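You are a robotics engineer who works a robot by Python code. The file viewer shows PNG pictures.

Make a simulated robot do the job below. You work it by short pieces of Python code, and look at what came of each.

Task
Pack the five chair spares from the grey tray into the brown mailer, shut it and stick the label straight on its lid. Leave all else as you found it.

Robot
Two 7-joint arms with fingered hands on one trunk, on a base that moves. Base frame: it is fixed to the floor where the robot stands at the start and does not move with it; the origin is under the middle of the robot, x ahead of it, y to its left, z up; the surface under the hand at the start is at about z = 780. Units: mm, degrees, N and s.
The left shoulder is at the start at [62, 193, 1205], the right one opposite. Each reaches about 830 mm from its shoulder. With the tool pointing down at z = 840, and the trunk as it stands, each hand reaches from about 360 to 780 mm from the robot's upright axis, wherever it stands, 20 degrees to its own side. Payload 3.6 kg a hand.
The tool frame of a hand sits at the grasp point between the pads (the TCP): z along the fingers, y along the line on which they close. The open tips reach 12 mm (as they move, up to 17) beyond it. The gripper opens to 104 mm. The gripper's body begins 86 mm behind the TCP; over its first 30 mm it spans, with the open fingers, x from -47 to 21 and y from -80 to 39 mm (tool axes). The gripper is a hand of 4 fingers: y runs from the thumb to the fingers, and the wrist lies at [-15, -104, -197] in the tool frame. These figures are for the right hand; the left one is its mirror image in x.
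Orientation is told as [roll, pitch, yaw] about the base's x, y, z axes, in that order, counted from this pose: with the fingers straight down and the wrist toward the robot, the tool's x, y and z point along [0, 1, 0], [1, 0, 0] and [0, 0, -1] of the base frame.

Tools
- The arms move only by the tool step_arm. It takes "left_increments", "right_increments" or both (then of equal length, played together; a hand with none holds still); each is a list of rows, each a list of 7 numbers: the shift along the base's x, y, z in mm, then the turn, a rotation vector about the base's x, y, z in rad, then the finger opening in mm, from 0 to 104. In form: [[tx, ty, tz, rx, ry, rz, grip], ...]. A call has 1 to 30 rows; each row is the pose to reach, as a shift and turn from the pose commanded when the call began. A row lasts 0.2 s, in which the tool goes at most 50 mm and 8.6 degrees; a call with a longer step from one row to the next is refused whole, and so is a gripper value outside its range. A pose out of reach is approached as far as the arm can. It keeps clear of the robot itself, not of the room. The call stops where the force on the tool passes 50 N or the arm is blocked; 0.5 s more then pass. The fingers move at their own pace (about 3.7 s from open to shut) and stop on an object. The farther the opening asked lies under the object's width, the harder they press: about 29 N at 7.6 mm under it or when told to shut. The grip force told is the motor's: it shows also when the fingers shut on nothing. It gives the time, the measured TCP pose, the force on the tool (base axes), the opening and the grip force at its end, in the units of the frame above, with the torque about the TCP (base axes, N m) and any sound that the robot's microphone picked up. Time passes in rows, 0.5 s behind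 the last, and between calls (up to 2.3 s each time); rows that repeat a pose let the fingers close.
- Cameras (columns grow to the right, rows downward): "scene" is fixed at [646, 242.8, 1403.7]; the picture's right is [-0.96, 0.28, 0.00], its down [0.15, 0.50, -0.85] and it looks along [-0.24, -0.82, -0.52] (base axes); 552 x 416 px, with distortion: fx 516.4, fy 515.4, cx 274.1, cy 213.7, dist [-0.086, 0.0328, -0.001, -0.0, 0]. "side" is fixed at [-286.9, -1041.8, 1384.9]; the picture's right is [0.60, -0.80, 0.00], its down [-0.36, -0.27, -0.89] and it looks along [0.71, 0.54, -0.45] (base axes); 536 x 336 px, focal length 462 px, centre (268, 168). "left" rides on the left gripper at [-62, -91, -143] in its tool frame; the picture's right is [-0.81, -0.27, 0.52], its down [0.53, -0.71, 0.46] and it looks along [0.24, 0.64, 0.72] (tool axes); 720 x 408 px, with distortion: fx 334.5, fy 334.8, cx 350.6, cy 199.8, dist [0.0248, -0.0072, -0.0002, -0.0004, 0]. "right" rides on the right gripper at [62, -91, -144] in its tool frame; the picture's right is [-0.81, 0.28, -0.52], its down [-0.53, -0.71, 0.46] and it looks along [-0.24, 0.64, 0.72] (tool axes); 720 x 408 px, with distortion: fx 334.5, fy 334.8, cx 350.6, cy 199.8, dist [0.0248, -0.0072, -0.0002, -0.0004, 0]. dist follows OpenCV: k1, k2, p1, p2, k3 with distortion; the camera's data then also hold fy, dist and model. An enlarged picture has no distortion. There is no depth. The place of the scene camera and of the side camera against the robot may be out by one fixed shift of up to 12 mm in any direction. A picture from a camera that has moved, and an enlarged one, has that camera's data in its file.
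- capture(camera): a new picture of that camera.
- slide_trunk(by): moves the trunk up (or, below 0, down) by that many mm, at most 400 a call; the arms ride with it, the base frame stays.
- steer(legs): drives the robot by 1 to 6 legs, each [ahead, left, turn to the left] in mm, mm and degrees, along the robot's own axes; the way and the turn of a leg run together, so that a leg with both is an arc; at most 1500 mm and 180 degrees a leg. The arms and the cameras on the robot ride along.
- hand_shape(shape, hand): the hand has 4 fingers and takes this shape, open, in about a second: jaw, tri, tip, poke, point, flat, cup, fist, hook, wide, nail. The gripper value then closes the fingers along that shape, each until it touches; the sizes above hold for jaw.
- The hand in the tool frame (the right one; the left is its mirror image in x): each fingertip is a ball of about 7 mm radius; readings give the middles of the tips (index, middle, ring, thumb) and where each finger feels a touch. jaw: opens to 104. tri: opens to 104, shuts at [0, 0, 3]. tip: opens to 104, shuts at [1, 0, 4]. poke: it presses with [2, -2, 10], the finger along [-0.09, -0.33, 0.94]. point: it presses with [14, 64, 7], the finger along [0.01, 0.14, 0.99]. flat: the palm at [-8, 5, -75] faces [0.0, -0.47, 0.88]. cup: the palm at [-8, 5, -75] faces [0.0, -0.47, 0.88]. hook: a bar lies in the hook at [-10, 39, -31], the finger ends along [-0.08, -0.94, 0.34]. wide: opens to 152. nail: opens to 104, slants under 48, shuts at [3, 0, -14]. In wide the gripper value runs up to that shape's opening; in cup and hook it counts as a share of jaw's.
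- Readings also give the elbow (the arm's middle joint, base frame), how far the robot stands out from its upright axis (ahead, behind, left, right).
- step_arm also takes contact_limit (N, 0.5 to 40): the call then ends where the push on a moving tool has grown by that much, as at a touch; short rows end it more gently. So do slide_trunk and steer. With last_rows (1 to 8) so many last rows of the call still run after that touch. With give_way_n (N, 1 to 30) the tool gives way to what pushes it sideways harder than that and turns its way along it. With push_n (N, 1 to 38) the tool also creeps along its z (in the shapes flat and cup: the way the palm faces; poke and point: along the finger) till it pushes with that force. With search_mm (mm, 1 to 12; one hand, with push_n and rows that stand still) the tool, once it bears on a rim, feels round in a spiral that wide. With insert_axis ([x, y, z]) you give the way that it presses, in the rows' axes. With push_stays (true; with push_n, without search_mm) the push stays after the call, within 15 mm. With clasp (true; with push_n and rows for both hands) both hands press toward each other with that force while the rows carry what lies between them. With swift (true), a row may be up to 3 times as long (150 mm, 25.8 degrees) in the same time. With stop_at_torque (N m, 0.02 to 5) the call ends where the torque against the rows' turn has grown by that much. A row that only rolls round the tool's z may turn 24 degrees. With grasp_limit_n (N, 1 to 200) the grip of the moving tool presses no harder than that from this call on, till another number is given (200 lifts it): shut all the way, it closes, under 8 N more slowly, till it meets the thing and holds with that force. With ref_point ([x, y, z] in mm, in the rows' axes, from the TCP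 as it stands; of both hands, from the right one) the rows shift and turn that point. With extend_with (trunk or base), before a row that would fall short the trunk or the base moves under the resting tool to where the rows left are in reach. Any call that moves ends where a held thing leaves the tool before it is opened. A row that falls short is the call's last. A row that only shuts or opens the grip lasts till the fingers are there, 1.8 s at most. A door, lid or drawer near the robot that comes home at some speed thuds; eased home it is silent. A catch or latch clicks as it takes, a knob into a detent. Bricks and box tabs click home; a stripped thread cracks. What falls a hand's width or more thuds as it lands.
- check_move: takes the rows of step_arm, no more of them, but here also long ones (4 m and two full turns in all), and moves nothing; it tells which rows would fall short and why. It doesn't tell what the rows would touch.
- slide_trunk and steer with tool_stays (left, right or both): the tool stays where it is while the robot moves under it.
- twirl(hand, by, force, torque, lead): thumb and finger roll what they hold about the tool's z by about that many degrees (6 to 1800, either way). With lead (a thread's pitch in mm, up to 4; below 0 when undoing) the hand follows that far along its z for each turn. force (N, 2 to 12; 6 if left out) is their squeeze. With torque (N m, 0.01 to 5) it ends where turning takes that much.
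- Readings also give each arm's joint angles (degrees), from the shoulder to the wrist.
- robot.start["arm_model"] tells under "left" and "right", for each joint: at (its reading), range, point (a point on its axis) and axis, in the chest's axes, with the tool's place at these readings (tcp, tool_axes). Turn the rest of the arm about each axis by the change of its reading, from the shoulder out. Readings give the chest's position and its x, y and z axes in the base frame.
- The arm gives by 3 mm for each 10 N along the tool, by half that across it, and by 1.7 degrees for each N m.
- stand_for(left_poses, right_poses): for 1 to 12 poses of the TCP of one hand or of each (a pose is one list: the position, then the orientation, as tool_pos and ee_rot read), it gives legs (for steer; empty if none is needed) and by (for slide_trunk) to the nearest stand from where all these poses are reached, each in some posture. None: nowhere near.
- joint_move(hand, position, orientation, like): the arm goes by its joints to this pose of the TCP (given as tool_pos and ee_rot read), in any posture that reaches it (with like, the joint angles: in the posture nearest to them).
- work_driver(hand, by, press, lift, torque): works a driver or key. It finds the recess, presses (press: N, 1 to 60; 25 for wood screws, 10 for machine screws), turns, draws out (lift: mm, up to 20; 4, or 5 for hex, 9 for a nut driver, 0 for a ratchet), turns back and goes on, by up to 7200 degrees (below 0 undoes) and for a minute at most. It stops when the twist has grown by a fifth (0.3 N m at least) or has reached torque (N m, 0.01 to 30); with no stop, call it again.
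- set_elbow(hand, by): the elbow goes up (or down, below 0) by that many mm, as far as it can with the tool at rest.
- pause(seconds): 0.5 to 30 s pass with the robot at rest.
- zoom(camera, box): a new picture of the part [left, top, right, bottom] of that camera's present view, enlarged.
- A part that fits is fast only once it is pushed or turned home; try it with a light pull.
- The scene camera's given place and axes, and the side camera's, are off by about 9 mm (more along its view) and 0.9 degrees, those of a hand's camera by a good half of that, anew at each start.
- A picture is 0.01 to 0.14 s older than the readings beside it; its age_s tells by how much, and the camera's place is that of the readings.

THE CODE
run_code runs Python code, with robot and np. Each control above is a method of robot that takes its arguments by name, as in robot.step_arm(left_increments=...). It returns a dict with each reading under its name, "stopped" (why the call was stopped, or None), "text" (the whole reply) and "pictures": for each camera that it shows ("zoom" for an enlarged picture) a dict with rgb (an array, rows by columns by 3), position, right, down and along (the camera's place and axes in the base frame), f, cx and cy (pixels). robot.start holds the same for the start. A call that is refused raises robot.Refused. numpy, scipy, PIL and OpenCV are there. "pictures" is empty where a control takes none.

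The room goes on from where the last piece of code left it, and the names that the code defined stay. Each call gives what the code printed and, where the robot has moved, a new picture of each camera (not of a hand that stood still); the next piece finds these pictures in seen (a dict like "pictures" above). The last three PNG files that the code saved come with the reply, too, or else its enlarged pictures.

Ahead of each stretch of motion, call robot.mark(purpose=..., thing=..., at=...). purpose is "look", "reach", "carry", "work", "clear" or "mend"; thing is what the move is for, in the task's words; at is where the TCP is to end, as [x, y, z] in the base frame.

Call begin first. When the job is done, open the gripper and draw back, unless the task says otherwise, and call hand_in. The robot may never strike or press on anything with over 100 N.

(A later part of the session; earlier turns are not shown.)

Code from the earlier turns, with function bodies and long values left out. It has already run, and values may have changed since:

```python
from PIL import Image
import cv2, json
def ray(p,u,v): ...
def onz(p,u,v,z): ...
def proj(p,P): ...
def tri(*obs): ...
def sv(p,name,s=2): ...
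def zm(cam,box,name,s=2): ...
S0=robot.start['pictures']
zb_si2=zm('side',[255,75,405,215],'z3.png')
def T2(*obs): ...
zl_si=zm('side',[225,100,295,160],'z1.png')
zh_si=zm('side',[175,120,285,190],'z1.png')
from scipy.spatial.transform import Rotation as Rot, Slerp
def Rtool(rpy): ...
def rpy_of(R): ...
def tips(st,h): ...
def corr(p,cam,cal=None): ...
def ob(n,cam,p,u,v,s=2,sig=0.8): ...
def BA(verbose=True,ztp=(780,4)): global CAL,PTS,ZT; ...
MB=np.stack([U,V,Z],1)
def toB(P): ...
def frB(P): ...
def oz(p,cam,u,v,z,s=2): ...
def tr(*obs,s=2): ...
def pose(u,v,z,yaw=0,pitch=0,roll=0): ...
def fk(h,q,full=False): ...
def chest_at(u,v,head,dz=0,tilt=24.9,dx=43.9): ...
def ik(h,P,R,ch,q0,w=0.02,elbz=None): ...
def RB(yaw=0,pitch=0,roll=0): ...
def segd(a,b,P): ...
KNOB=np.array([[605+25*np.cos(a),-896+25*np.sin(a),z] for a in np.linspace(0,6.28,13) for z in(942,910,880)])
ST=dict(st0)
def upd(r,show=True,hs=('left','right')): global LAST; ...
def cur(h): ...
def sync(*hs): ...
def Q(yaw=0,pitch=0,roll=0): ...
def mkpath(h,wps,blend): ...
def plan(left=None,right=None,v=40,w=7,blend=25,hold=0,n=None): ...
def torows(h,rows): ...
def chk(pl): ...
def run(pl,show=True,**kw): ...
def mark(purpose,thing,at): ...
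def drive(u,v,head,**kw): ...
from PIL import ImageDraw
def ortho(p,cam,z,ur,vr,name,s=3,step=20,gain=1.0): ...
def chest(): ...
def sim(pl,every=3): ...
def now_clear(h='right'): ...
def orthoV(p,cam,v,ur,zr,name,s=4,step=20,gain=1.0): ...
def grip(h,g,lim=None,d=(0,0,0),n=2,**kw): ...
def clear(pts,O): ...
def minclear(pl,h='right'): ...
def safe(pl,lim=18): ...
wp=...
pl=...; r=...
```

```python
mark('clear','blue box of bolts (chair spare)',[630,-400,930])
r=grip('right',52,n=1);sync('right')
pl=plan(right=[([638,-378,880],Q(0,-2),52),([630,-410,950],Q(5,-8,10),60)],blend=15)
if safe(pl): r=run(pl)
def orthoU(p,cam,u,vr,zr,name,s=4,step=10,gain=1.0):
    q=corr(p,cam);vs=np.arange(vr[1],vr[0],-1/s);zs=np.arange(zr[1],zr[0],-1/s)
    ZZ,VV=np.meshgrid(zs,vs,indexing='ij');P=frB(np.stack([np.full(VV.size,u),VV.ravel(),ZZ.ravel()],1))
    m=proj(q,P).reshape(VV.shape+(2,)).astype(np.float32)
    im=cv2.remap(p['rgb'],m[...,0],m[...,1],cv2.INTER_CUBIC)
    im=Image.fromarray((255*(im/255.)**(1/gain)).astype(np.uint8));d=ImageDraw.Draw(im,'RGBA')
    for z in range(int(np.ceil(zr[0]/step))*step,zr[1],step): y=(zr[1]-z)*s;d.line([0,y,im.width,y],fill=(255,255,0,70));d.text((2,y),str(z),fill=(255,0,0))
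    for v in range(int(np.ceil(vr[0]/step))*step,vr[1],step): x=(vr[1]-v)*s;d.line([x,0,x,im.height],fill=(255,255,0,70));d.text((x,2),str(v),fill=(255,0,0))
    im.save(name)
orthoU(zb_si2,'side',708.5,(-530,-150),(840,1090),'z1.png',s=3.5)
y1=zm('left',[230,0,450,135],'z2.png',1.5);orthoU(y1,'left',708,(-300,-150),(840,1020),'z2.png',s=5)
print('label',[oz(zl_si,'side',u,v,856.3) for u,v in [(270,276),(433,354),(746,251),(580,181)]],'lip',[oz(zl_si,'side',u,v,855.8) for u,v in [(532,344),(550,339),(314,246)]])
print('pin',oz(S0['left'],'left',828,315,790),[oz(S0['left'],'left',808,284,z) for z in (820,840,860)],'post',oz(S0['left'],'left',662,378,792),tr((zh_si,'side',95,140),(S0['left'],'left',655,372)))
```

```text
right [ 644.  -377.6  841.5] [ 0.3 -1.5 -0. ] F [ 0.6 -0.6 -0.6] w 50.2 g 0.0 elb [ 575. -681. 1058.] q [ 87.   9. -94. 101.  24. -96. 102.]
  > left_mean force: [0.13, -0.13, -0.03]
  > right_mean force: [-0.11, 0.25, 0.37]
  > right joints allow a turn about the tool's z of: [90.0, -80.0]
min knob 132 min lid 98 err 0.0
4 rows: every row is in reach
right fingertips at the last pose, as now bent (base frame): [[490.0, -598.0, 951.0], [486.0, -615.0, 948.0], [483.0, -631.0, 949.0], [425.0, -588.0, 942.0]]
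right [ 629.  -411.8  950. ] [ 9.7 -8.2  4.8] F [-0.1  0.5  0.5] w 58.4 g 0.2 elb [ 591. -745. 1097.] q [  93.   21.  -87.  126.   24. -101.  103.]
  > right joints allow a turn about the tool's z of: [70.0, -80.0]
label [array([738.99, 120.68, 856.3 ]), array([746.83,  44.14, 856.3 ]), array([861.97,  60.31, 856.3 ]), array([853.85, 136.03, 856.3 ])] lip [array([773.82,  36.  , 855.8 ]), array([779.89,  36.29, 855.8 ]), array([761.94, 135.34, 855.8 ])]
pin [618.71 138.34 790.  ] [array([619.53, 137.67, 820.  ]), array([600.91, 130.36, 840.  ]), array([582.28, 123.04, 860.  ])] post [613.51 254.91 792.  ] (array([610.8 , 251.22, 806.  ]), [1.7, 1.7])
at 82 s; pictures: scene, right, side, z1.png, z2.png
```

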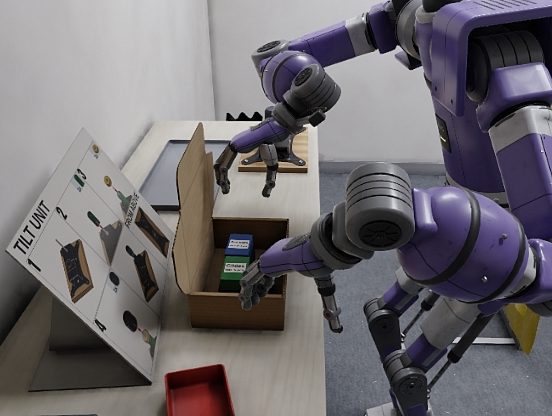

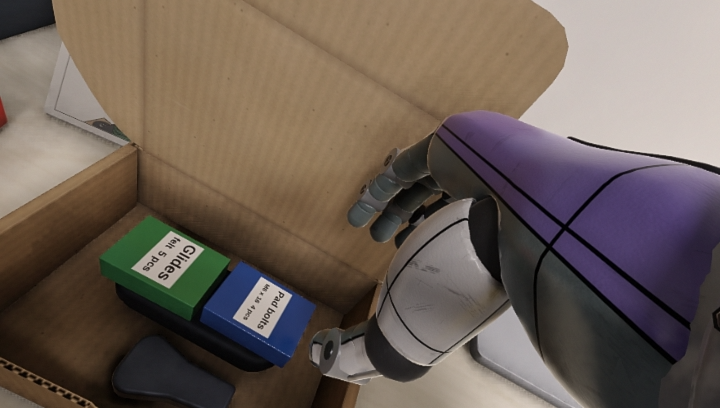

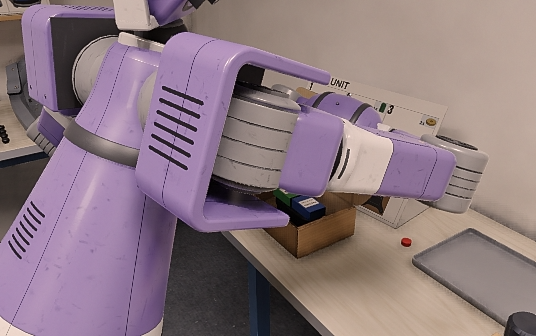

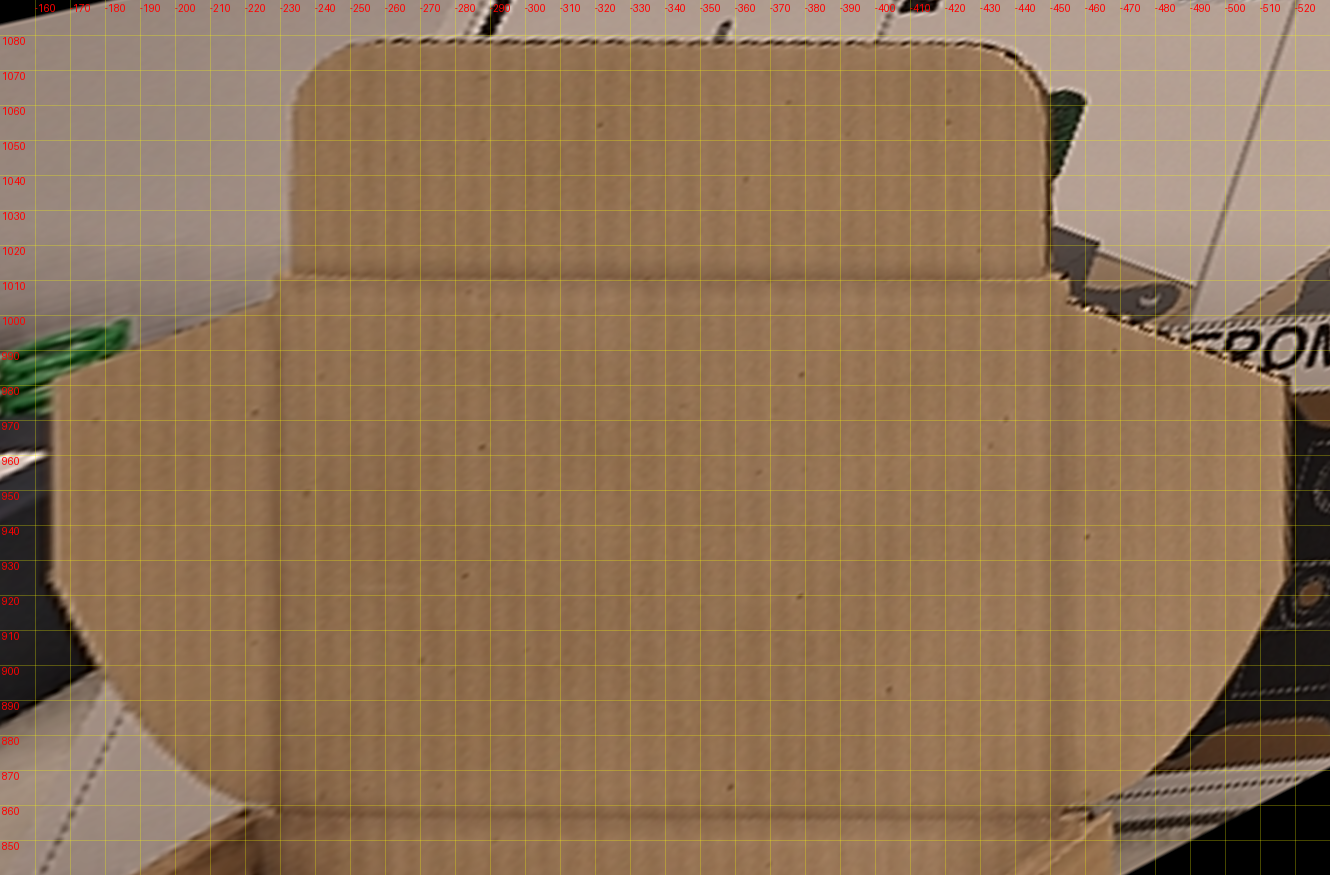

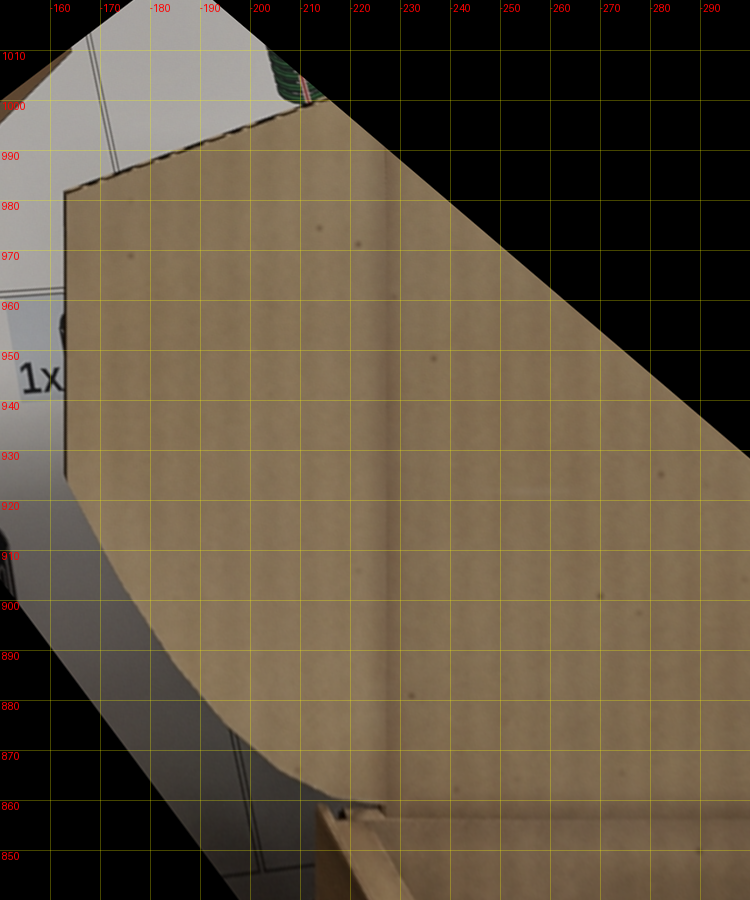

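```python
HU,HZ,VC,HW,LL=709.3,857.,-339.3,112.,154.
rad=np.radians
def es(a): return np.array([-np.sin(rad(a)),0,np.cos(rad(a))])
def en(a): return np.array([-np.cos(rad(a)),0,-np.sin(rad(a))])
EV=np.array([0,1.,0])
def flap(sg,a,f,s,w,off=0):
    ew=sg*np.cos(rad(f))*EV+np.sin(rad(f))*en(a);no=sg*np.sin(rad(f))*EV-np.cos(rad(f))*en(a)
    return np.array([HU,VC+sg*HW,HZ])+s*es(a)+w*ew+off*no
def tuck(a,f,t,v,off=0): return np.array([HU,v,HZ])+LL*es(a)+t*es(a+f)-off*en(a+f)
def tipT(h,which,g):
    t={'i':[6,7+g/2,3.8],'m':[-11,7+g/2,4],'t':[0,-7.8-g/2,2.8]}[which];t=np.array(t,float)
    if h=='left': t[0]*=-1
    return t
def at_tip(h,which,P,R,g): return (P-R@tipT(h,which,g),R,g)
SG={'left':1,'right':-1}
def keyposes(h):
    sg=SG[h];K=[]
    if h=='right':
        R=Q(0,-12,15)
        K+=[at_tip(h,'i',tuck(0,0,90,-270,8.5),R,60)]+[at_tip(h,'i',tuck(0,f,55-f*.12,-270,8.5),R,60) for f in(0,50,100)]
    K+=[(flap(sg,0,0,140,75),Q(0,0,-sg*40),20)]
    K+=[(flap(sg,0,f,104,43),Q(sg*f*.9,0,-sg*40),0) for f in(0,28,55)]
    K+=[at_tip(h,'i',flap(sg,a,95,105,28,8.5),Q(sg*10,0,-sg*40),40) for a in(5,30,54)]
    if h=='right': K+=[at_tip(h,'t',tuck(a,f,48,-370,9),Q(0,-8,0),90) for a,f in((54,60),(56,106),(70,106))]
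    else: K+=[([590,-260,940],Q(0,0,-30),20),([575,-260,868],Q(0,0,-30),20),([600,-50,920],Q(0,-35,-10),20),([700,78,870],Q(6,-62),20),([755,83,856],Q(6,-62),0),([700,0,950],Q(3,-66),0),([585,-339,900],Q(0,-72),0)]
    return K
def simK(h,K,ch,q,verbose=True):
    C,CA=ch;p,r=fk(h,q);P0=toB(C+CA@p);R0_=MB.T@CA@r
    for P,R,g in K:
        n=max(2,int(np.linalg.norm(np.array(P)-P0)/50)+2);sl=Slerp([0,1],Rot.from_matrix([R0_,R]));em=0
        for t in np.linspace(0,1,n+1)[1:]:
            q,e,pts=ik(h,frB(P0+t*(np.array(P)-P0)),MB@sl(t).as_matrix(),ch,q);em=max(em,e)
        print(h[0],np.round(P),q.round(),round(em,1),'elb',pts[3].round(),'wr',pts[5].round(),clear(pts,KNOB));P0=np.array(P);R0_=R
for stand in [(130,-320,0)]:
    for h in('left','right'): simK(h,keyposes(h),chest_at(*stand),np.array(ST[h+'_joint angles']))
```

```text
l [ 709. -152.  997.] [ 56.  26.  -3.  99.  56. -82.  30.] 0.0 elb [364.   7. 979.] wr [ 605.  -14. 1138.] 816
l [ 709. -184.  961.] [ 53.  22.  -6.  99.  51. -77.  30.] 0.0 elb [354. -11. 962.] wr [ 605.  -46. 1102.] 788
l [ 689. -189.  961.] [ 43.  14.  -6. 118.  20. -81.  55.] 0.0 elb [314. -53. 925.] wr [ 536. -109. 1102.] 734
l [ 674. -203.  961.] [ 40.   3. -15. 124. -14. -89.  74.] 0.0 elb [ 298. -118.  909.] wr [ 501. -192. 1102.] 657
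l [ 644. -219.  958.] [ 40.  17.  -6. 122.  34. -82.  46.] 0.0 elb [297. -39. 922.] wr [ 517. -101. 1100.] 743
l [ 604. -219.  933.] [ 30.  17.  -4. 128.  33. -78.  45.] 0.0 elb [248. -36. 910.] wr [ 477. -101. 1074.] 744
l [ 580. -219.  895.] [ 21.  17.  -4. 129.  32. -71.  42.] 0.0 elb [203. -37. 904.] wr [ 453. -101. 1036.] 742
l [ 590 -260  940] [ 38.  17. -15. 129.  29. -89.  42.] 0.0 elb [289. -44. 918.] wr [ 486. -148. 1103.] 702
l [ 575 -260  868] [ 27.  18. -16. 125.  26. -75.  38.] 0.0 elb [233. -39. 906.] wr [ 471. -148. 1031.] 692
l [600 -50 920] [  3.  36.  10. 129.  26. -34.  21.] 0.0 elb [127.  58. 960.] wr [ 405.   -1. 1017.] 820
l [700  78 870] [20. 26.  8. 85. 15. 15. 11.] 0.0 elb [198.  13. 924.] wr [476.  70. 870.] 820
l [755  83 856] [33. 26.  1. 70. 14. 19. 13.] 0.0 elb [259.  12. 932.] wr [531.  75. 856.] 820
l [700   0 950] [ 19.  19.   9. 105.  12.   2.   8.] 0.0 elb [190. -23. 908.] wr [477.   3. 935.] 820
l [ 585 -339  900] [ -1. -23. -16. 100.  -7.  31. -22.] 0.0 elb [  94. -257.  936.] wr [ 365. -324.  862.] 548
r [ 681. -277. 1095.] [107.  24. -71. 110.  42. -86.  83.] 0.0 elb [ 487. -614. 1172.] wr [ 540. -342. 1256.] 296
r [ 681. -277. 1060.] [103.  25. -74. 111.  37. -83.  84.] 0.0 elb [ 483. -618. 1153.] wr [ 540. -342. 1221.] 283
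r [ 641. -277. 1043.] [101.  26. -75. 120.  34. -88.  90.] 0.0 elb [ 478. -624. 1141.] wr [ 500. -342. 1204.] 273
r [ 629. -277. 1006.] [ 97.  27. -79. 122.  28. -87.  92.] 0.0 elb [ 471. -627. 1120.] wr [ 488. -342. 1167.] 261
r [ 709. -526.  997.] [ 87.  64. -65.  96.  92. -40.  37.] 0.0 elb [ 340. -781. 1139.] wr [ 605. -665. 1138.] 202
r [ 709. -494.  961.] [ 84.  60. -67.  97.  84. -36.  43.] 0.0 elb [ 351. -770. 1123.] wr [ 605. -633. 1102.] 195
r [ 689. -489.  961.] [ 71.  61. -56. 117.  35. -52. 100.] 0.0 elb [ 329. -772. 1094.] wr [ 536. -570. 1102.] 231
r [ 674. -476.  961.] [ 68.  49. -56. 126.  14. -85. 125.] 0.0 elb [ 357. -732. 1053.] wr [ 501. -486. 1102.] 227
r [ 644. -460.  958.] [ 71.  65. -59. 121.  46. -42.  86.] 0.0 elb [ 315. -785. 1108.] wr [ 517. -578. 1100.] 235
r [ 604. -460.  933.] [ 64.  69. -59. 127.  36. -40.  93.] 0.0 elb [ 289. -795. 1107.] wr [ 477. -578. 1074.] 244
r [ 580. -460.  895.] [ 55.  69. -59. 128.  25. -36.  99.] 0.0 elb [ 272. -796. 1096.] wr [ 453. -578. 1036.] 246
r [ 589. -370.  946.] [  83.   34.  -73.  130.   22. -100.   79.] 0.0 elb [ 427. -666. 1065.] wr [ 458. -385. 1127.] 226
r [ 610. -370.  910.] [ 80.  35. -76. 124.  18. -92.  78.] 0.0 elb [ 421. -666. 1055.] wr [ 479. -385. 1091.] 225
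r [ 604. -370.  873.] [ 77.  35. -79. 122.  13. -89.  80.] 0.0 elb [ 409. -667. 1039.] wr [ 473. -385. 1053.] 226
at 82 s; pictures: none, as the robot has not moved
```

```python
Sc=robot.capture(camera='right')['pictures']['right']
mark('reach','lid of the brown mailer',[709,-184,961])
r=drive(115,-350,0)
```

```text
left [507.4  35.3 949.9] [ -0.3   0.  -39.2] F [-0.5 -0.3  0. ] w 103.9 g 0.1 elb [ 183.   88. 1020.] q [ 17.  51.  30. 113.  79. -90. -33.]
right [ 554.4 -306.2  949.4] [ 9.5 -8.1 -4.4] F [ 0.6 -0.4 -0.4] w 58.4 g 0.0 elb [ 460. -629. 1097.] q [  93.   21.  -87.  126.   24. -101.  103.]
leg [-74. 182.  -9.] now [ 114.96 -353.17    0.  ] 0.34999999999999787
at 84 s; pictures: scene, right, left, side
```

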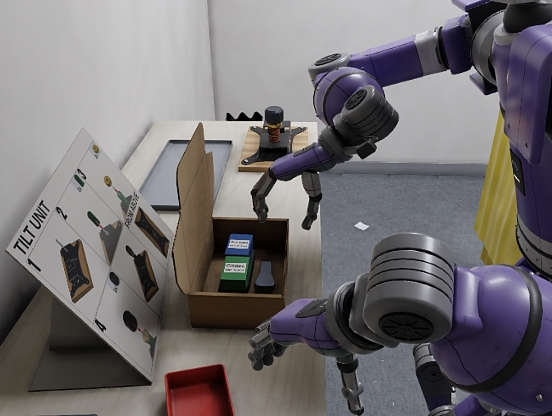

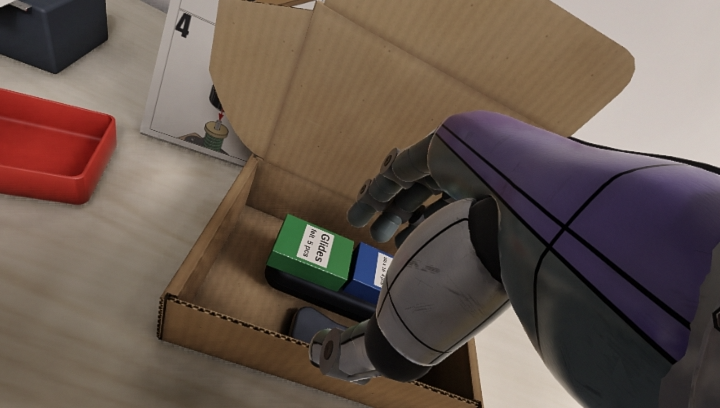

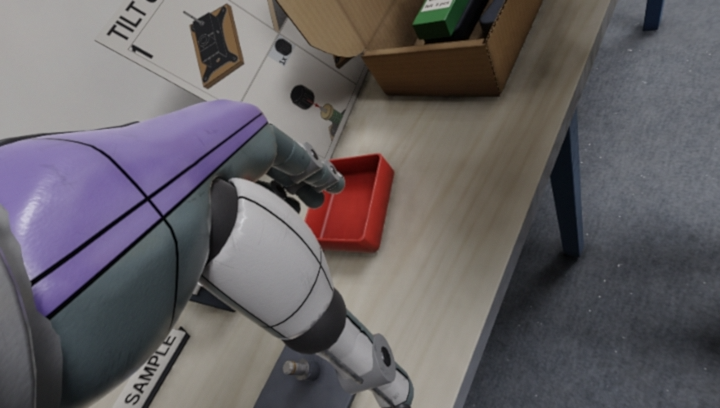

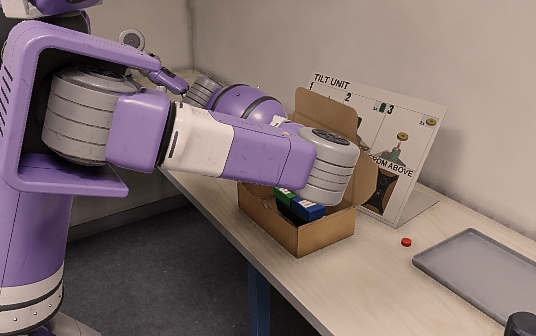

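```python
ya=zm('right',[140,0,420,170],'z1.png',1.5)
yb=zm('scene',[150,110,310,340],'z2.png',2)
def wire(a=0,fl=0,fr=0,ft=0):
    L=[]
    for sg,f in((1,fl),(-1,fr)):
        L.append([flap(sg,a,f,2+66*(w/64)**2,w) for w in np.linspace(0,64,7)]+[flap(sg,a,f,124.5,64),flap(sg,a,f,148,0),flap(sg,a,f,0,0)])
    L.append([tuck(a,ft,0,VC+108),tuck(a,ft,50,VC+108),tuck(a,ft,67,VC+90),tuck(a,ft,67,VC-90),tuck(a,ft,50,VC-108),tuck(a,ft,0,VC-108),tuck(a,ft,0,VC+108)])
    L.append([[HU+1.5,VC+124.5,856],[HU-158.5,VC+124.5,856],[HU-158.5,VC-124.5,856],[HU+1.5,VC-124.5,856],[HU+1.5,VC+124.5,856]])
    return L
def overlay(p,cam,L,name,s=2,gain=1.0):
    im=Image.fromarray((255*(p['rgb']/255.)**(1/gain)).astype(np.uint8));im=im.resize((int(im.width*s),int(im.height*s)),Image.LANCZOS);d=ImageDraw.Draw(im);q=corr(p,cam)
    for l in L:
        l=np.array(l,float);P=np.concatenate([np.linspace(a,b,8) for a,b in zip(l[:-1],l[1:])]);P=frB(P)
        ok=((P-q['position'])@q['along'])/np.linalg.norm(P-q['position'],axis=1)>.5
        m=(proj(q,P)+.5)*s-.5
        for i in range(len(m)-1):
            if ok[i] and ok[i+1]: d.line([tuple(m[i]),tuple(m[i+1])],fill=(0,255,255))
    im.save(name)
overlay(ya,'right',wire(),'z1.png',1.5);overlay(yb,'scene',wire(),'z2.png')
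```

```text
at 84 s; pictures: z1.png, z2.png
```

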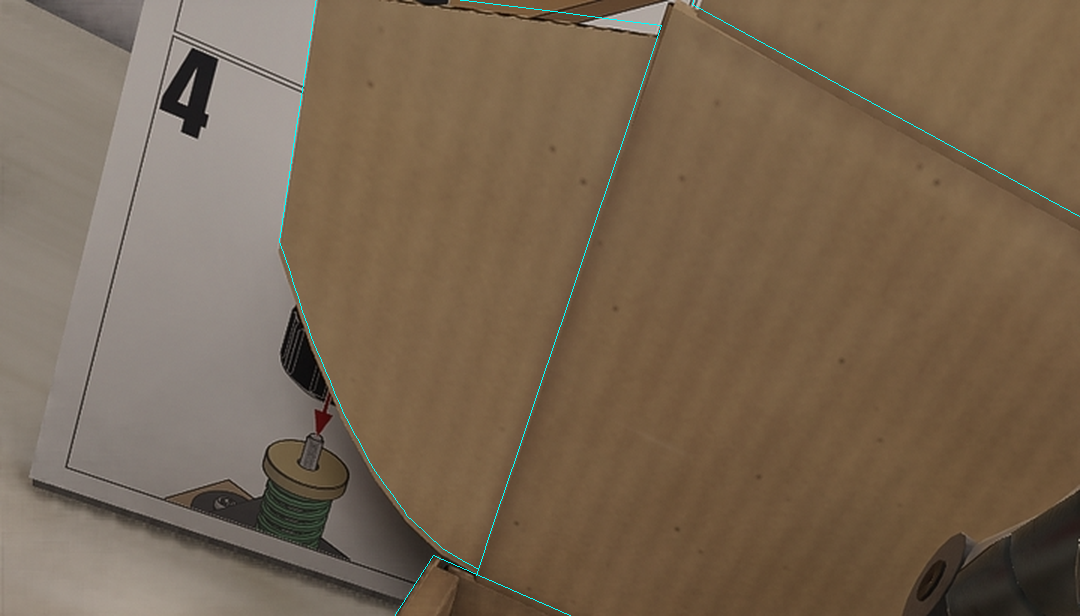

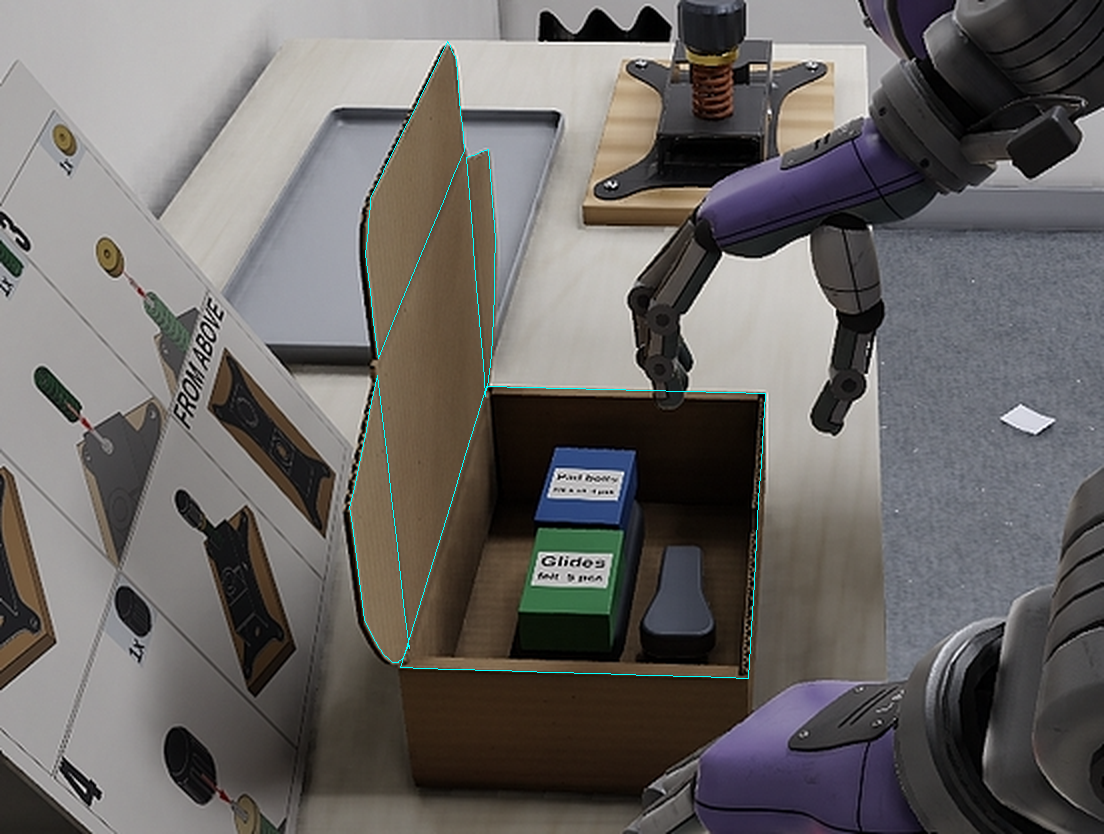

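```python
HU,HZ=709.8,856.3
sync()
RT=Q(0,-12,15)
wl=[([655,-75,1000],Q(-10,0,-30),22),(flap(1,0,0,146,80),Q(0,0,-40),22),(flap(1,0,0,104,42),Q(0,0,-40),22)]
wr=[([622,-292,1100],RT,60),at_tip('right','i',tuck(0,0,96,-272,15),RT,60),at_tip('right','i',tuck(0,0,55,-272,14),RT,60)]
pl=plan(left=wl,right=wr,v=26,blend=14)
if 'every row' in chk(pl)['text']:
    mark('reach','side flap and tuck flap of the mailer lid',wl[-1][0])
    r=run(pl);print(r['left_fingertips'],r['right_fingertips']);print(toB(tips(ST,'left')),toB(tips(ST,'right')))
    yb=zm('scene',[120,90,320,290],'z2.png',2)
```

```text
15 rows: every row is in reach
left fingertips at the last pose, as now bent (base frame): [[660.0, -437.0, 963.0], [665.0, -426.0, 951.0], [671.0, -412.0, 943.0], [552.0, -394.0, 960.0]]
right fingertips at the last pose, as now bent (base frame): [[591.0, -498.0, 1065.0], [586.0, -514.0, 1061.0], [580.0, -530.0, 1061.0], [519.0, -480.0, 1049.0]]
left [ 708.4 -187.4  961.8] [-39.8   0.3  -0.3] F [ 0.1 -0.5  0.3] w 22.4 g 0.0 elb [343. -14. 982.] q [ 56.  29.  -9.  93.  58. -73.  27.]
right [ 684.8 -278.7 1060.7] [ 15.  -12.1  -0.3] F [-0.7 -0.5 -0.1] w 58.4 g 0.0 elb [ 481. -619. 1153.] q [103.  19. -74. 104.  36. -83.  84.]
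  > left joints allow a turn about the tool's z of: [90.0, -130.0]
  > right joints allow a turn about the tool's z of: [130.0, -160.0]
[[-6.0, 17.6, 4.1], [11.3, 18.1, 4.1], [27.5, 19.7, 0.2], [0.5, -19.0, 3.4]] [[6.1, 37.1, 3.7], [-10.6, 36.8, 4.3], [-27.2, 37.2, 0.5], [-0.5, -37.8, 2.3]]
[[ 726.   -194.71  962.4 ]
 [ 726.5  -181.42  951.32]
 [ 728.13 -166.48  943.94]
 [ 689.41 -189.11  958.97]] [[ 721.5  -271.99 1066.53]
 [ 722.16 -287.97 1061.67]
 [ 722.61 -304.99 1061.14]
 [ 648.31 -278.41 1050.48]]
at 88 s; pictures: scene, right, left, side, z2.png
```

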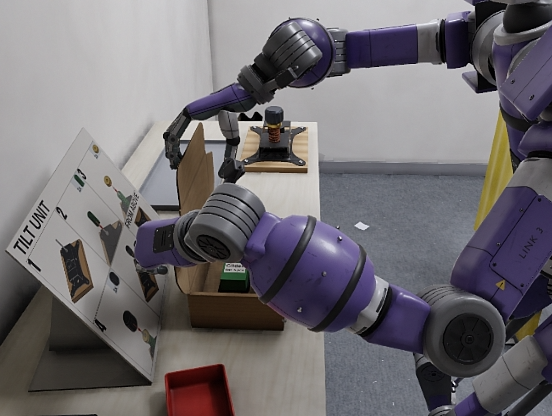

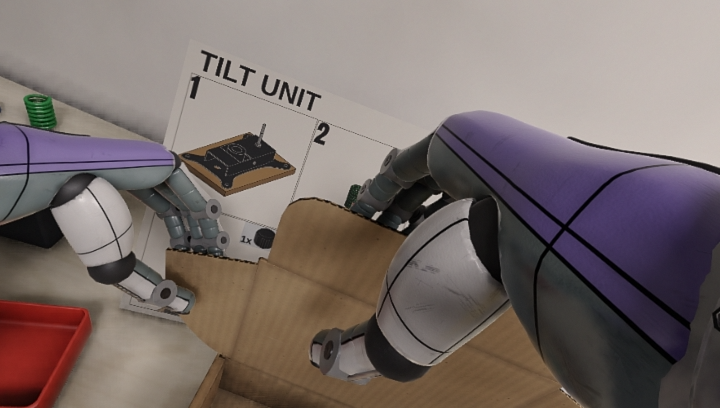

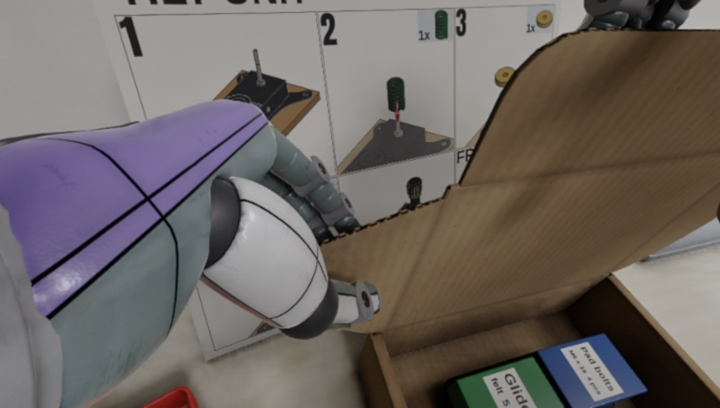

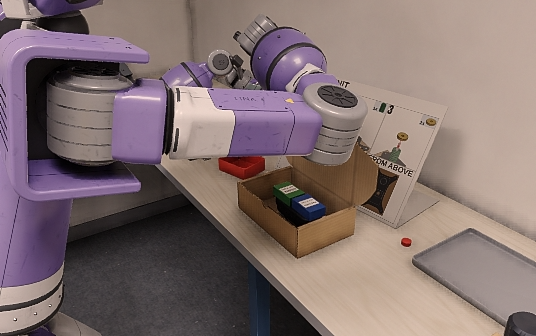

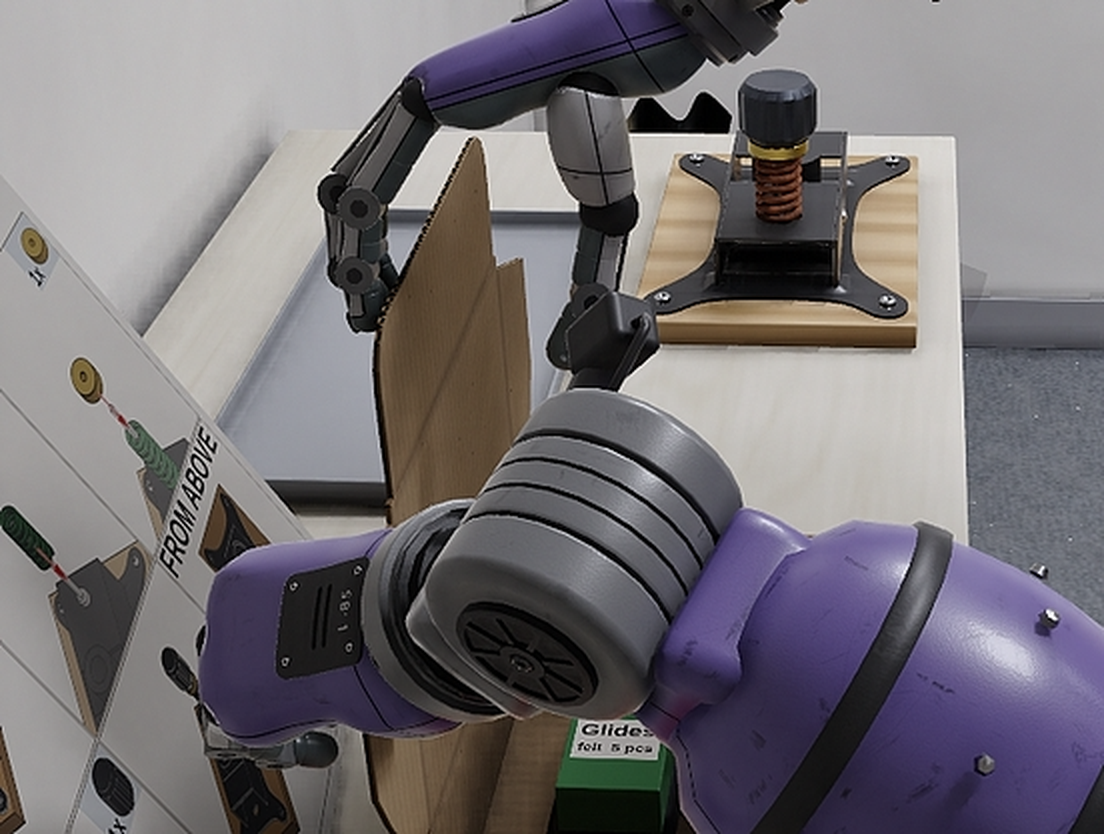

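```python
sync()
mark('work','tuck flap of the mailer lid',at_tip('right','i',tuck(0,100,43,-272,8.5),RT,60)[0])
r=grip('left',0,15,d=(1.6,2,-1),n=7);print(r['left_fingertips'])
if r['left_grasp_force']>5 and not r['stopped']:
    sync('right')
    def tk(f):
        P=tuck(0,f,50-f*.08,-288,8.5);return at_tip('right','m',P,RT,60)
    r=run({'right':[tk(f) for f in (0,7,15,24,33,41,45,45,45)]});upd(r,hs=['left'])
    p=robot.capture(camera='left')['pictures']['left'];overlay(p,'left',wire(0,0,0,45),'z1.png',1.5)
    yb=zm('scene',[120,90,320,290],'z2.png',2);overlay(yb,'scene',wire(0,0,0,45),'z2.png')
```

```text
left [ 710.9 -184.9  960.1] [-39.7   0.2  -0.3] F [-1.2 -0.6  0.4] w 0.0 g 15.0 elb [345. -14. 984.] q [ 56.  29.  -9.  93.  58. -73.  26.]
  > left_mean force: [-0.25, 0.65, 0.36]
  > left_touch: [[-5.9, 1.9, 3.9], [11.1, 1.2, 3.5], [28.6, 1.3, 1.0], [-0.4, -1.3, 3.6]]
  > right_mean force: [0.18, -0.11, -0.25]
  > right_touch: [[6.3, 31.3, 2.6], -, -, -]
  > left joints allow a turn about the tool's z of: [90.0, -130.0]
[[-6.5, 6.7, 3.5], [10.5, 6.6, 2.9], [28.1, 5.0, 1.9], [0.0, -6.4, 2.6]]
right [ 647.5 -278.  1048.8] [ 14.9 -12.5   0.1] F [4.  0.8 4.6] w 60.2 g 0.0 elb [ 476. -625. 1140.] q [101.  20. -75. 112.  33. -87.  88.]
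  > left_mean force: [-5.35, 1.6, 0.42]
  > left_touch: [[-3.4, -2.4, 2.9], [12.2, -0.5, 2.9], [28.0, 2.5, 2.4], [0.0, -4.2, 3.4]]
  > right_mean force: [3.87, -0.77, 4.34]
  > right_touch: [[5.9, 32.0, 4.9], [-10.8, 32.5, 4.3], -, -]
  > right joints allow a turn about the tool's z of: [100.0, -230.0]
left [ 709.  -184.6  960.9] [-39.8   0.   -0.7] F [-5.5 -0.6  1.2] w 0.0 g 15.1 elb [345. -15. 988.] q [ 56.  29.  -9.  93.  59. -73.  26.]
  > left_mean force: [-5.35, 1.6, 0.42]
  > left_touch: [[-3.4, -2.4, 2.9], [12.2, -0.5, 2.9], [28.0, 2.5, 2.4], [0.0, -4.2, 3.4]]
  > right_mean force: [3.87, -0.77, 4.34]
  > right_touch: [[5.9, 32.0, 4.9], [-10.8, 32.5, 4.3], -, -]
  > right joints allow a turn about the tool's z of: [100.0, -230.0]
at 92 s; pictures: scene, right, left, side, z1.png, z2.png
```

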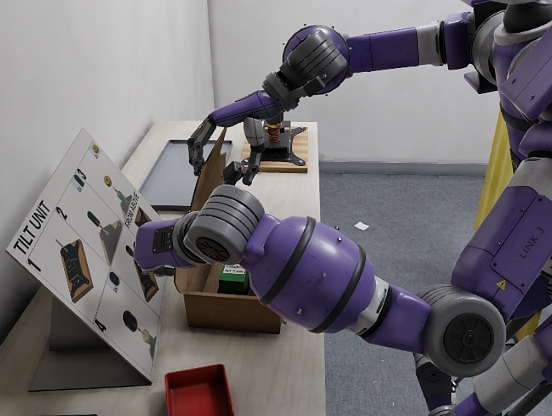

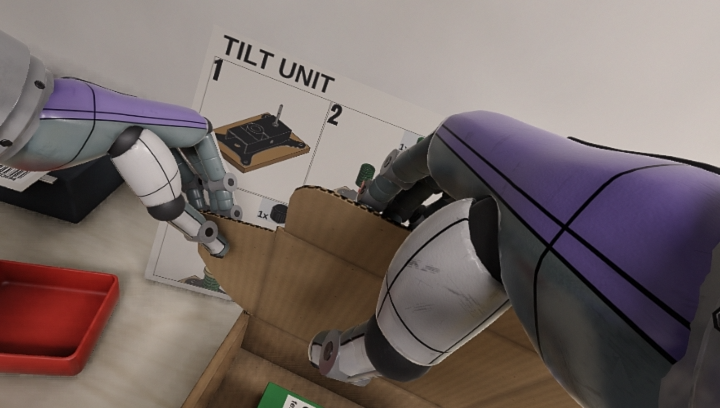

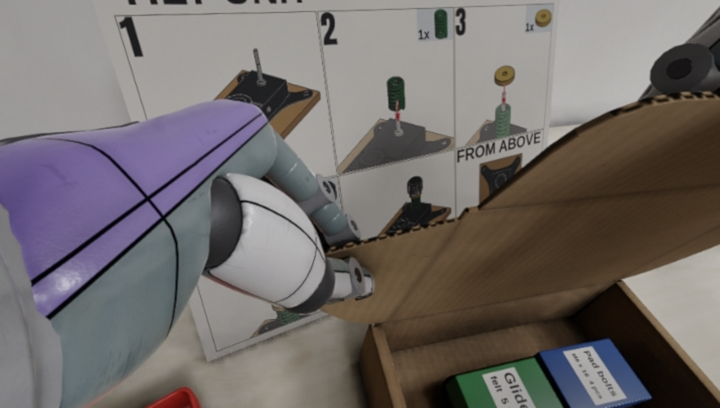

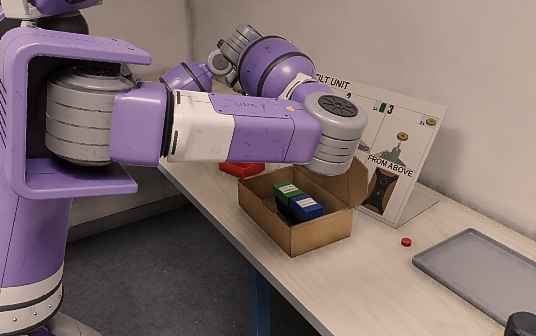

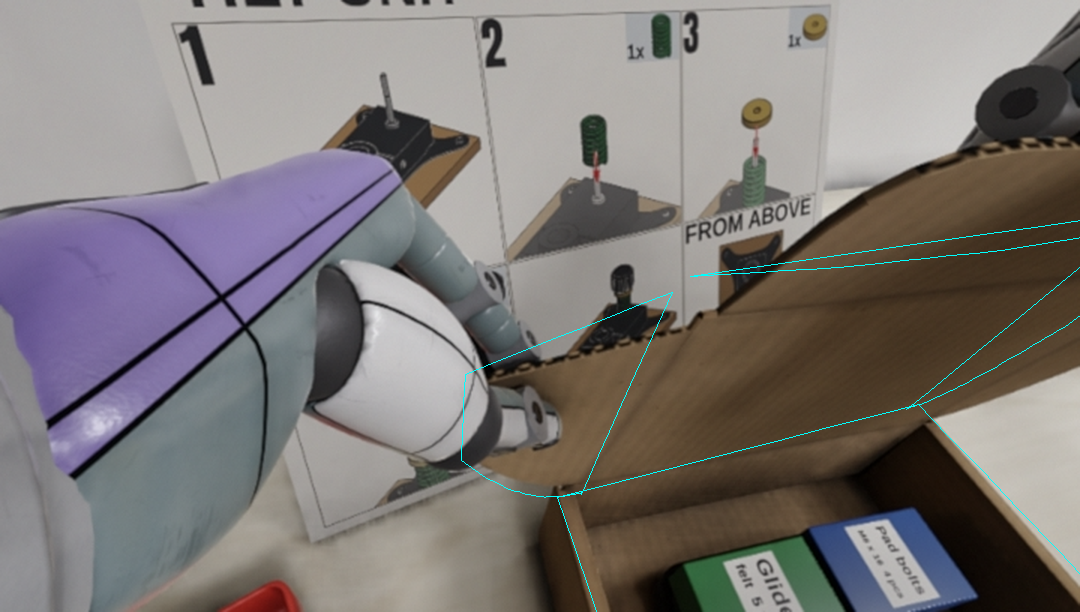

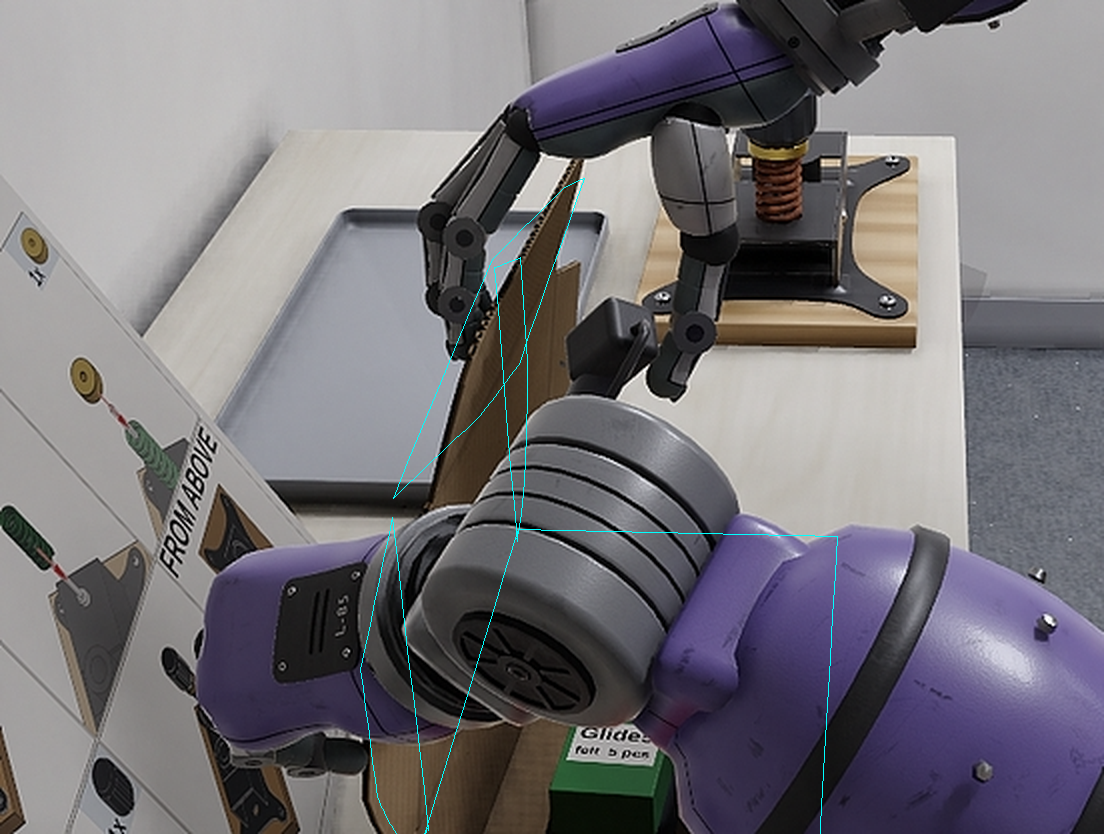

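```python
A1=robot.capture(camera='left')['pictures']['left'];overlay(A1,'left',[],'z1.png',2,1.5)
A2=zm('right',[170,160,420,360],'z2.png',2)
A3=zm('side',[225,140,385,265],'z3.png',2)
print(ST['left_moment'],ST['right_moment'])
```

```text
[-0.01, -0.09, -0.16] [-0.02, -0.11, 0.02]
at 92 s; pictures: z1.png, z2.png, z3.png
```

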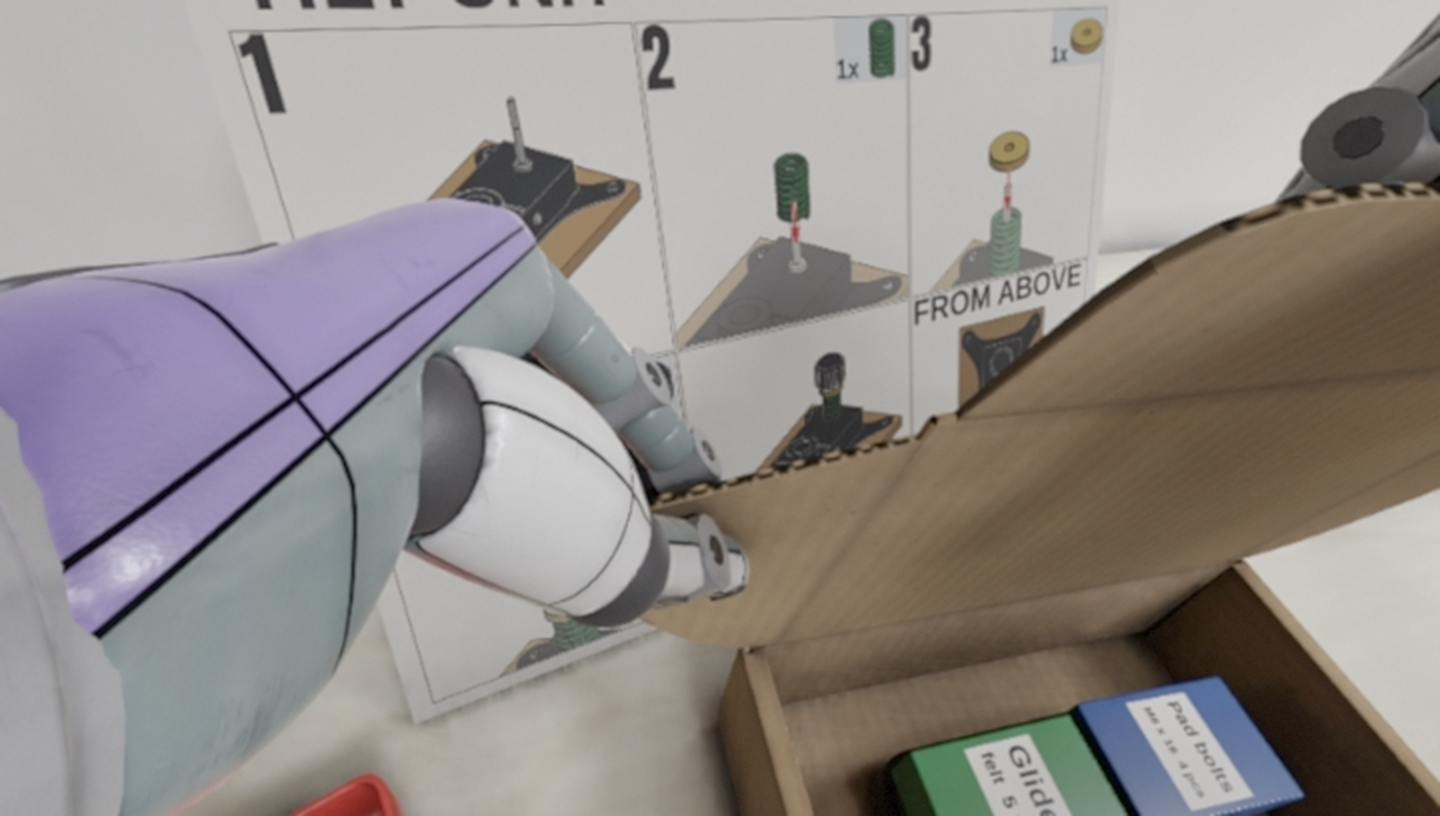

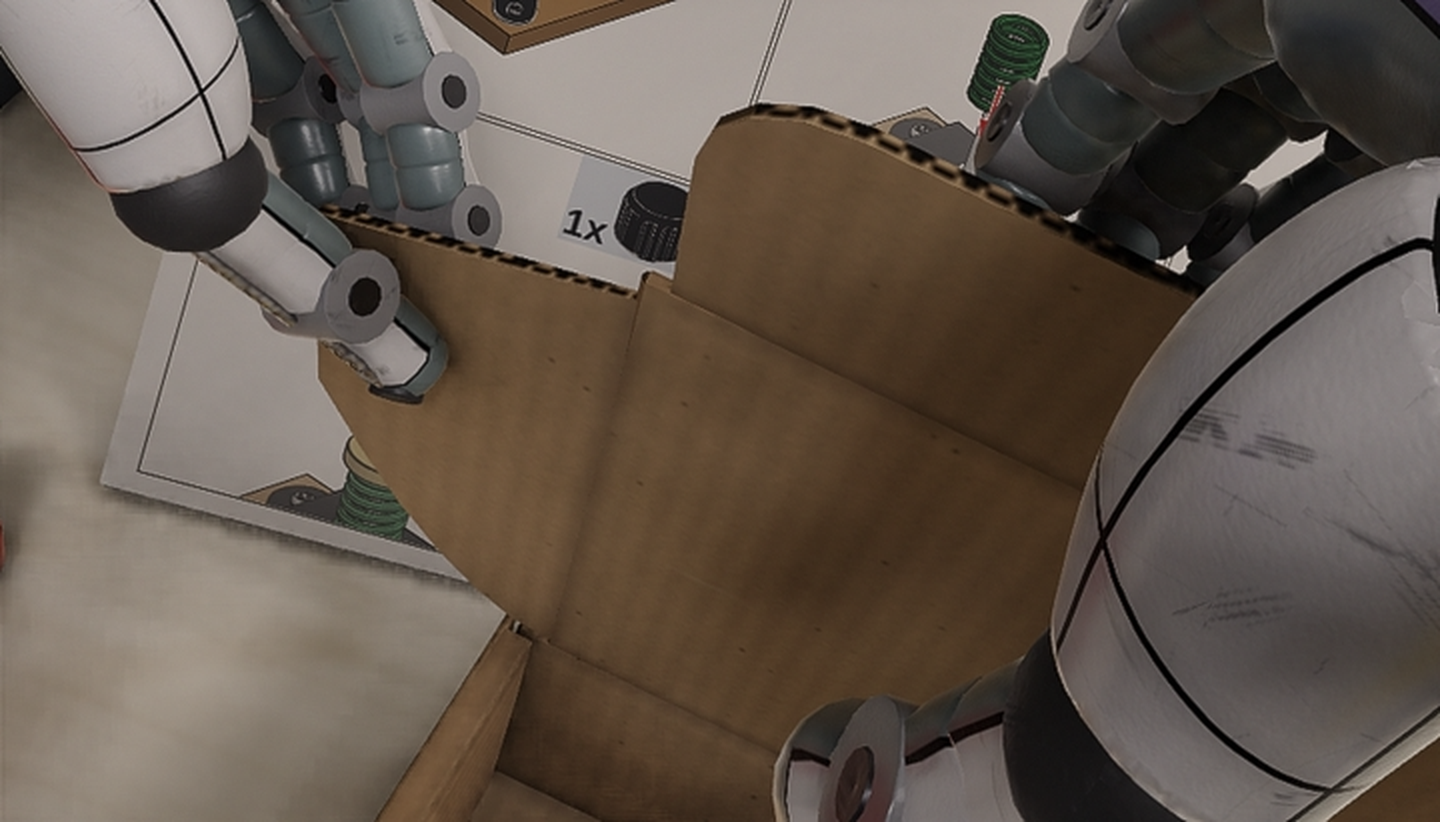

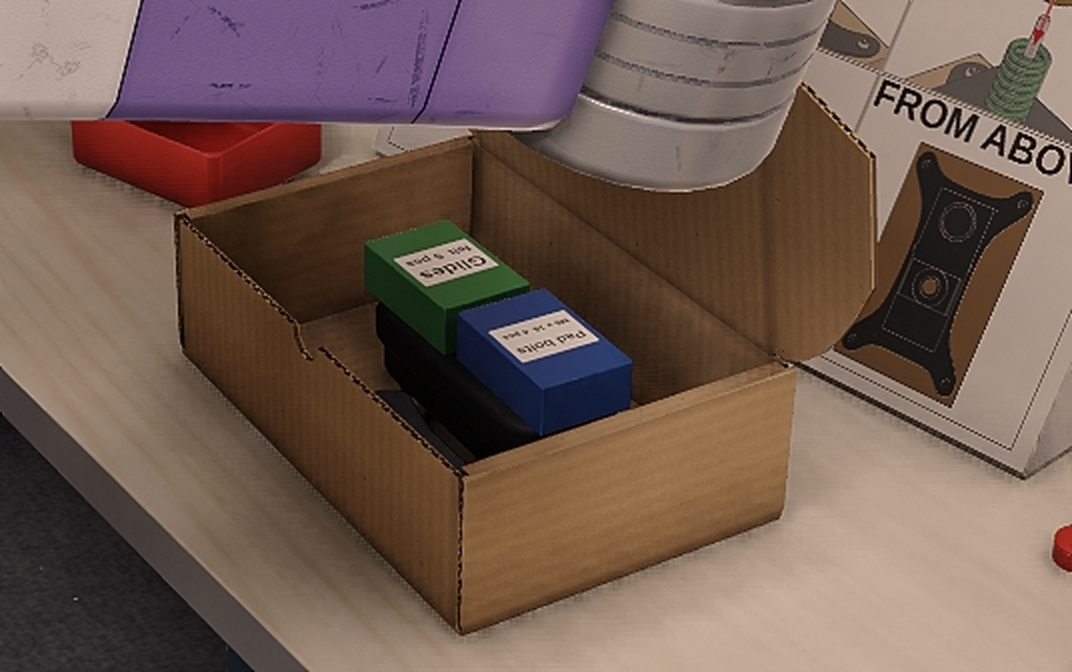

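```python
A4=zm('scene',[150,110,310,340],'z1.png',2)
```

```text
at 92 s; pictures: z1.png
```

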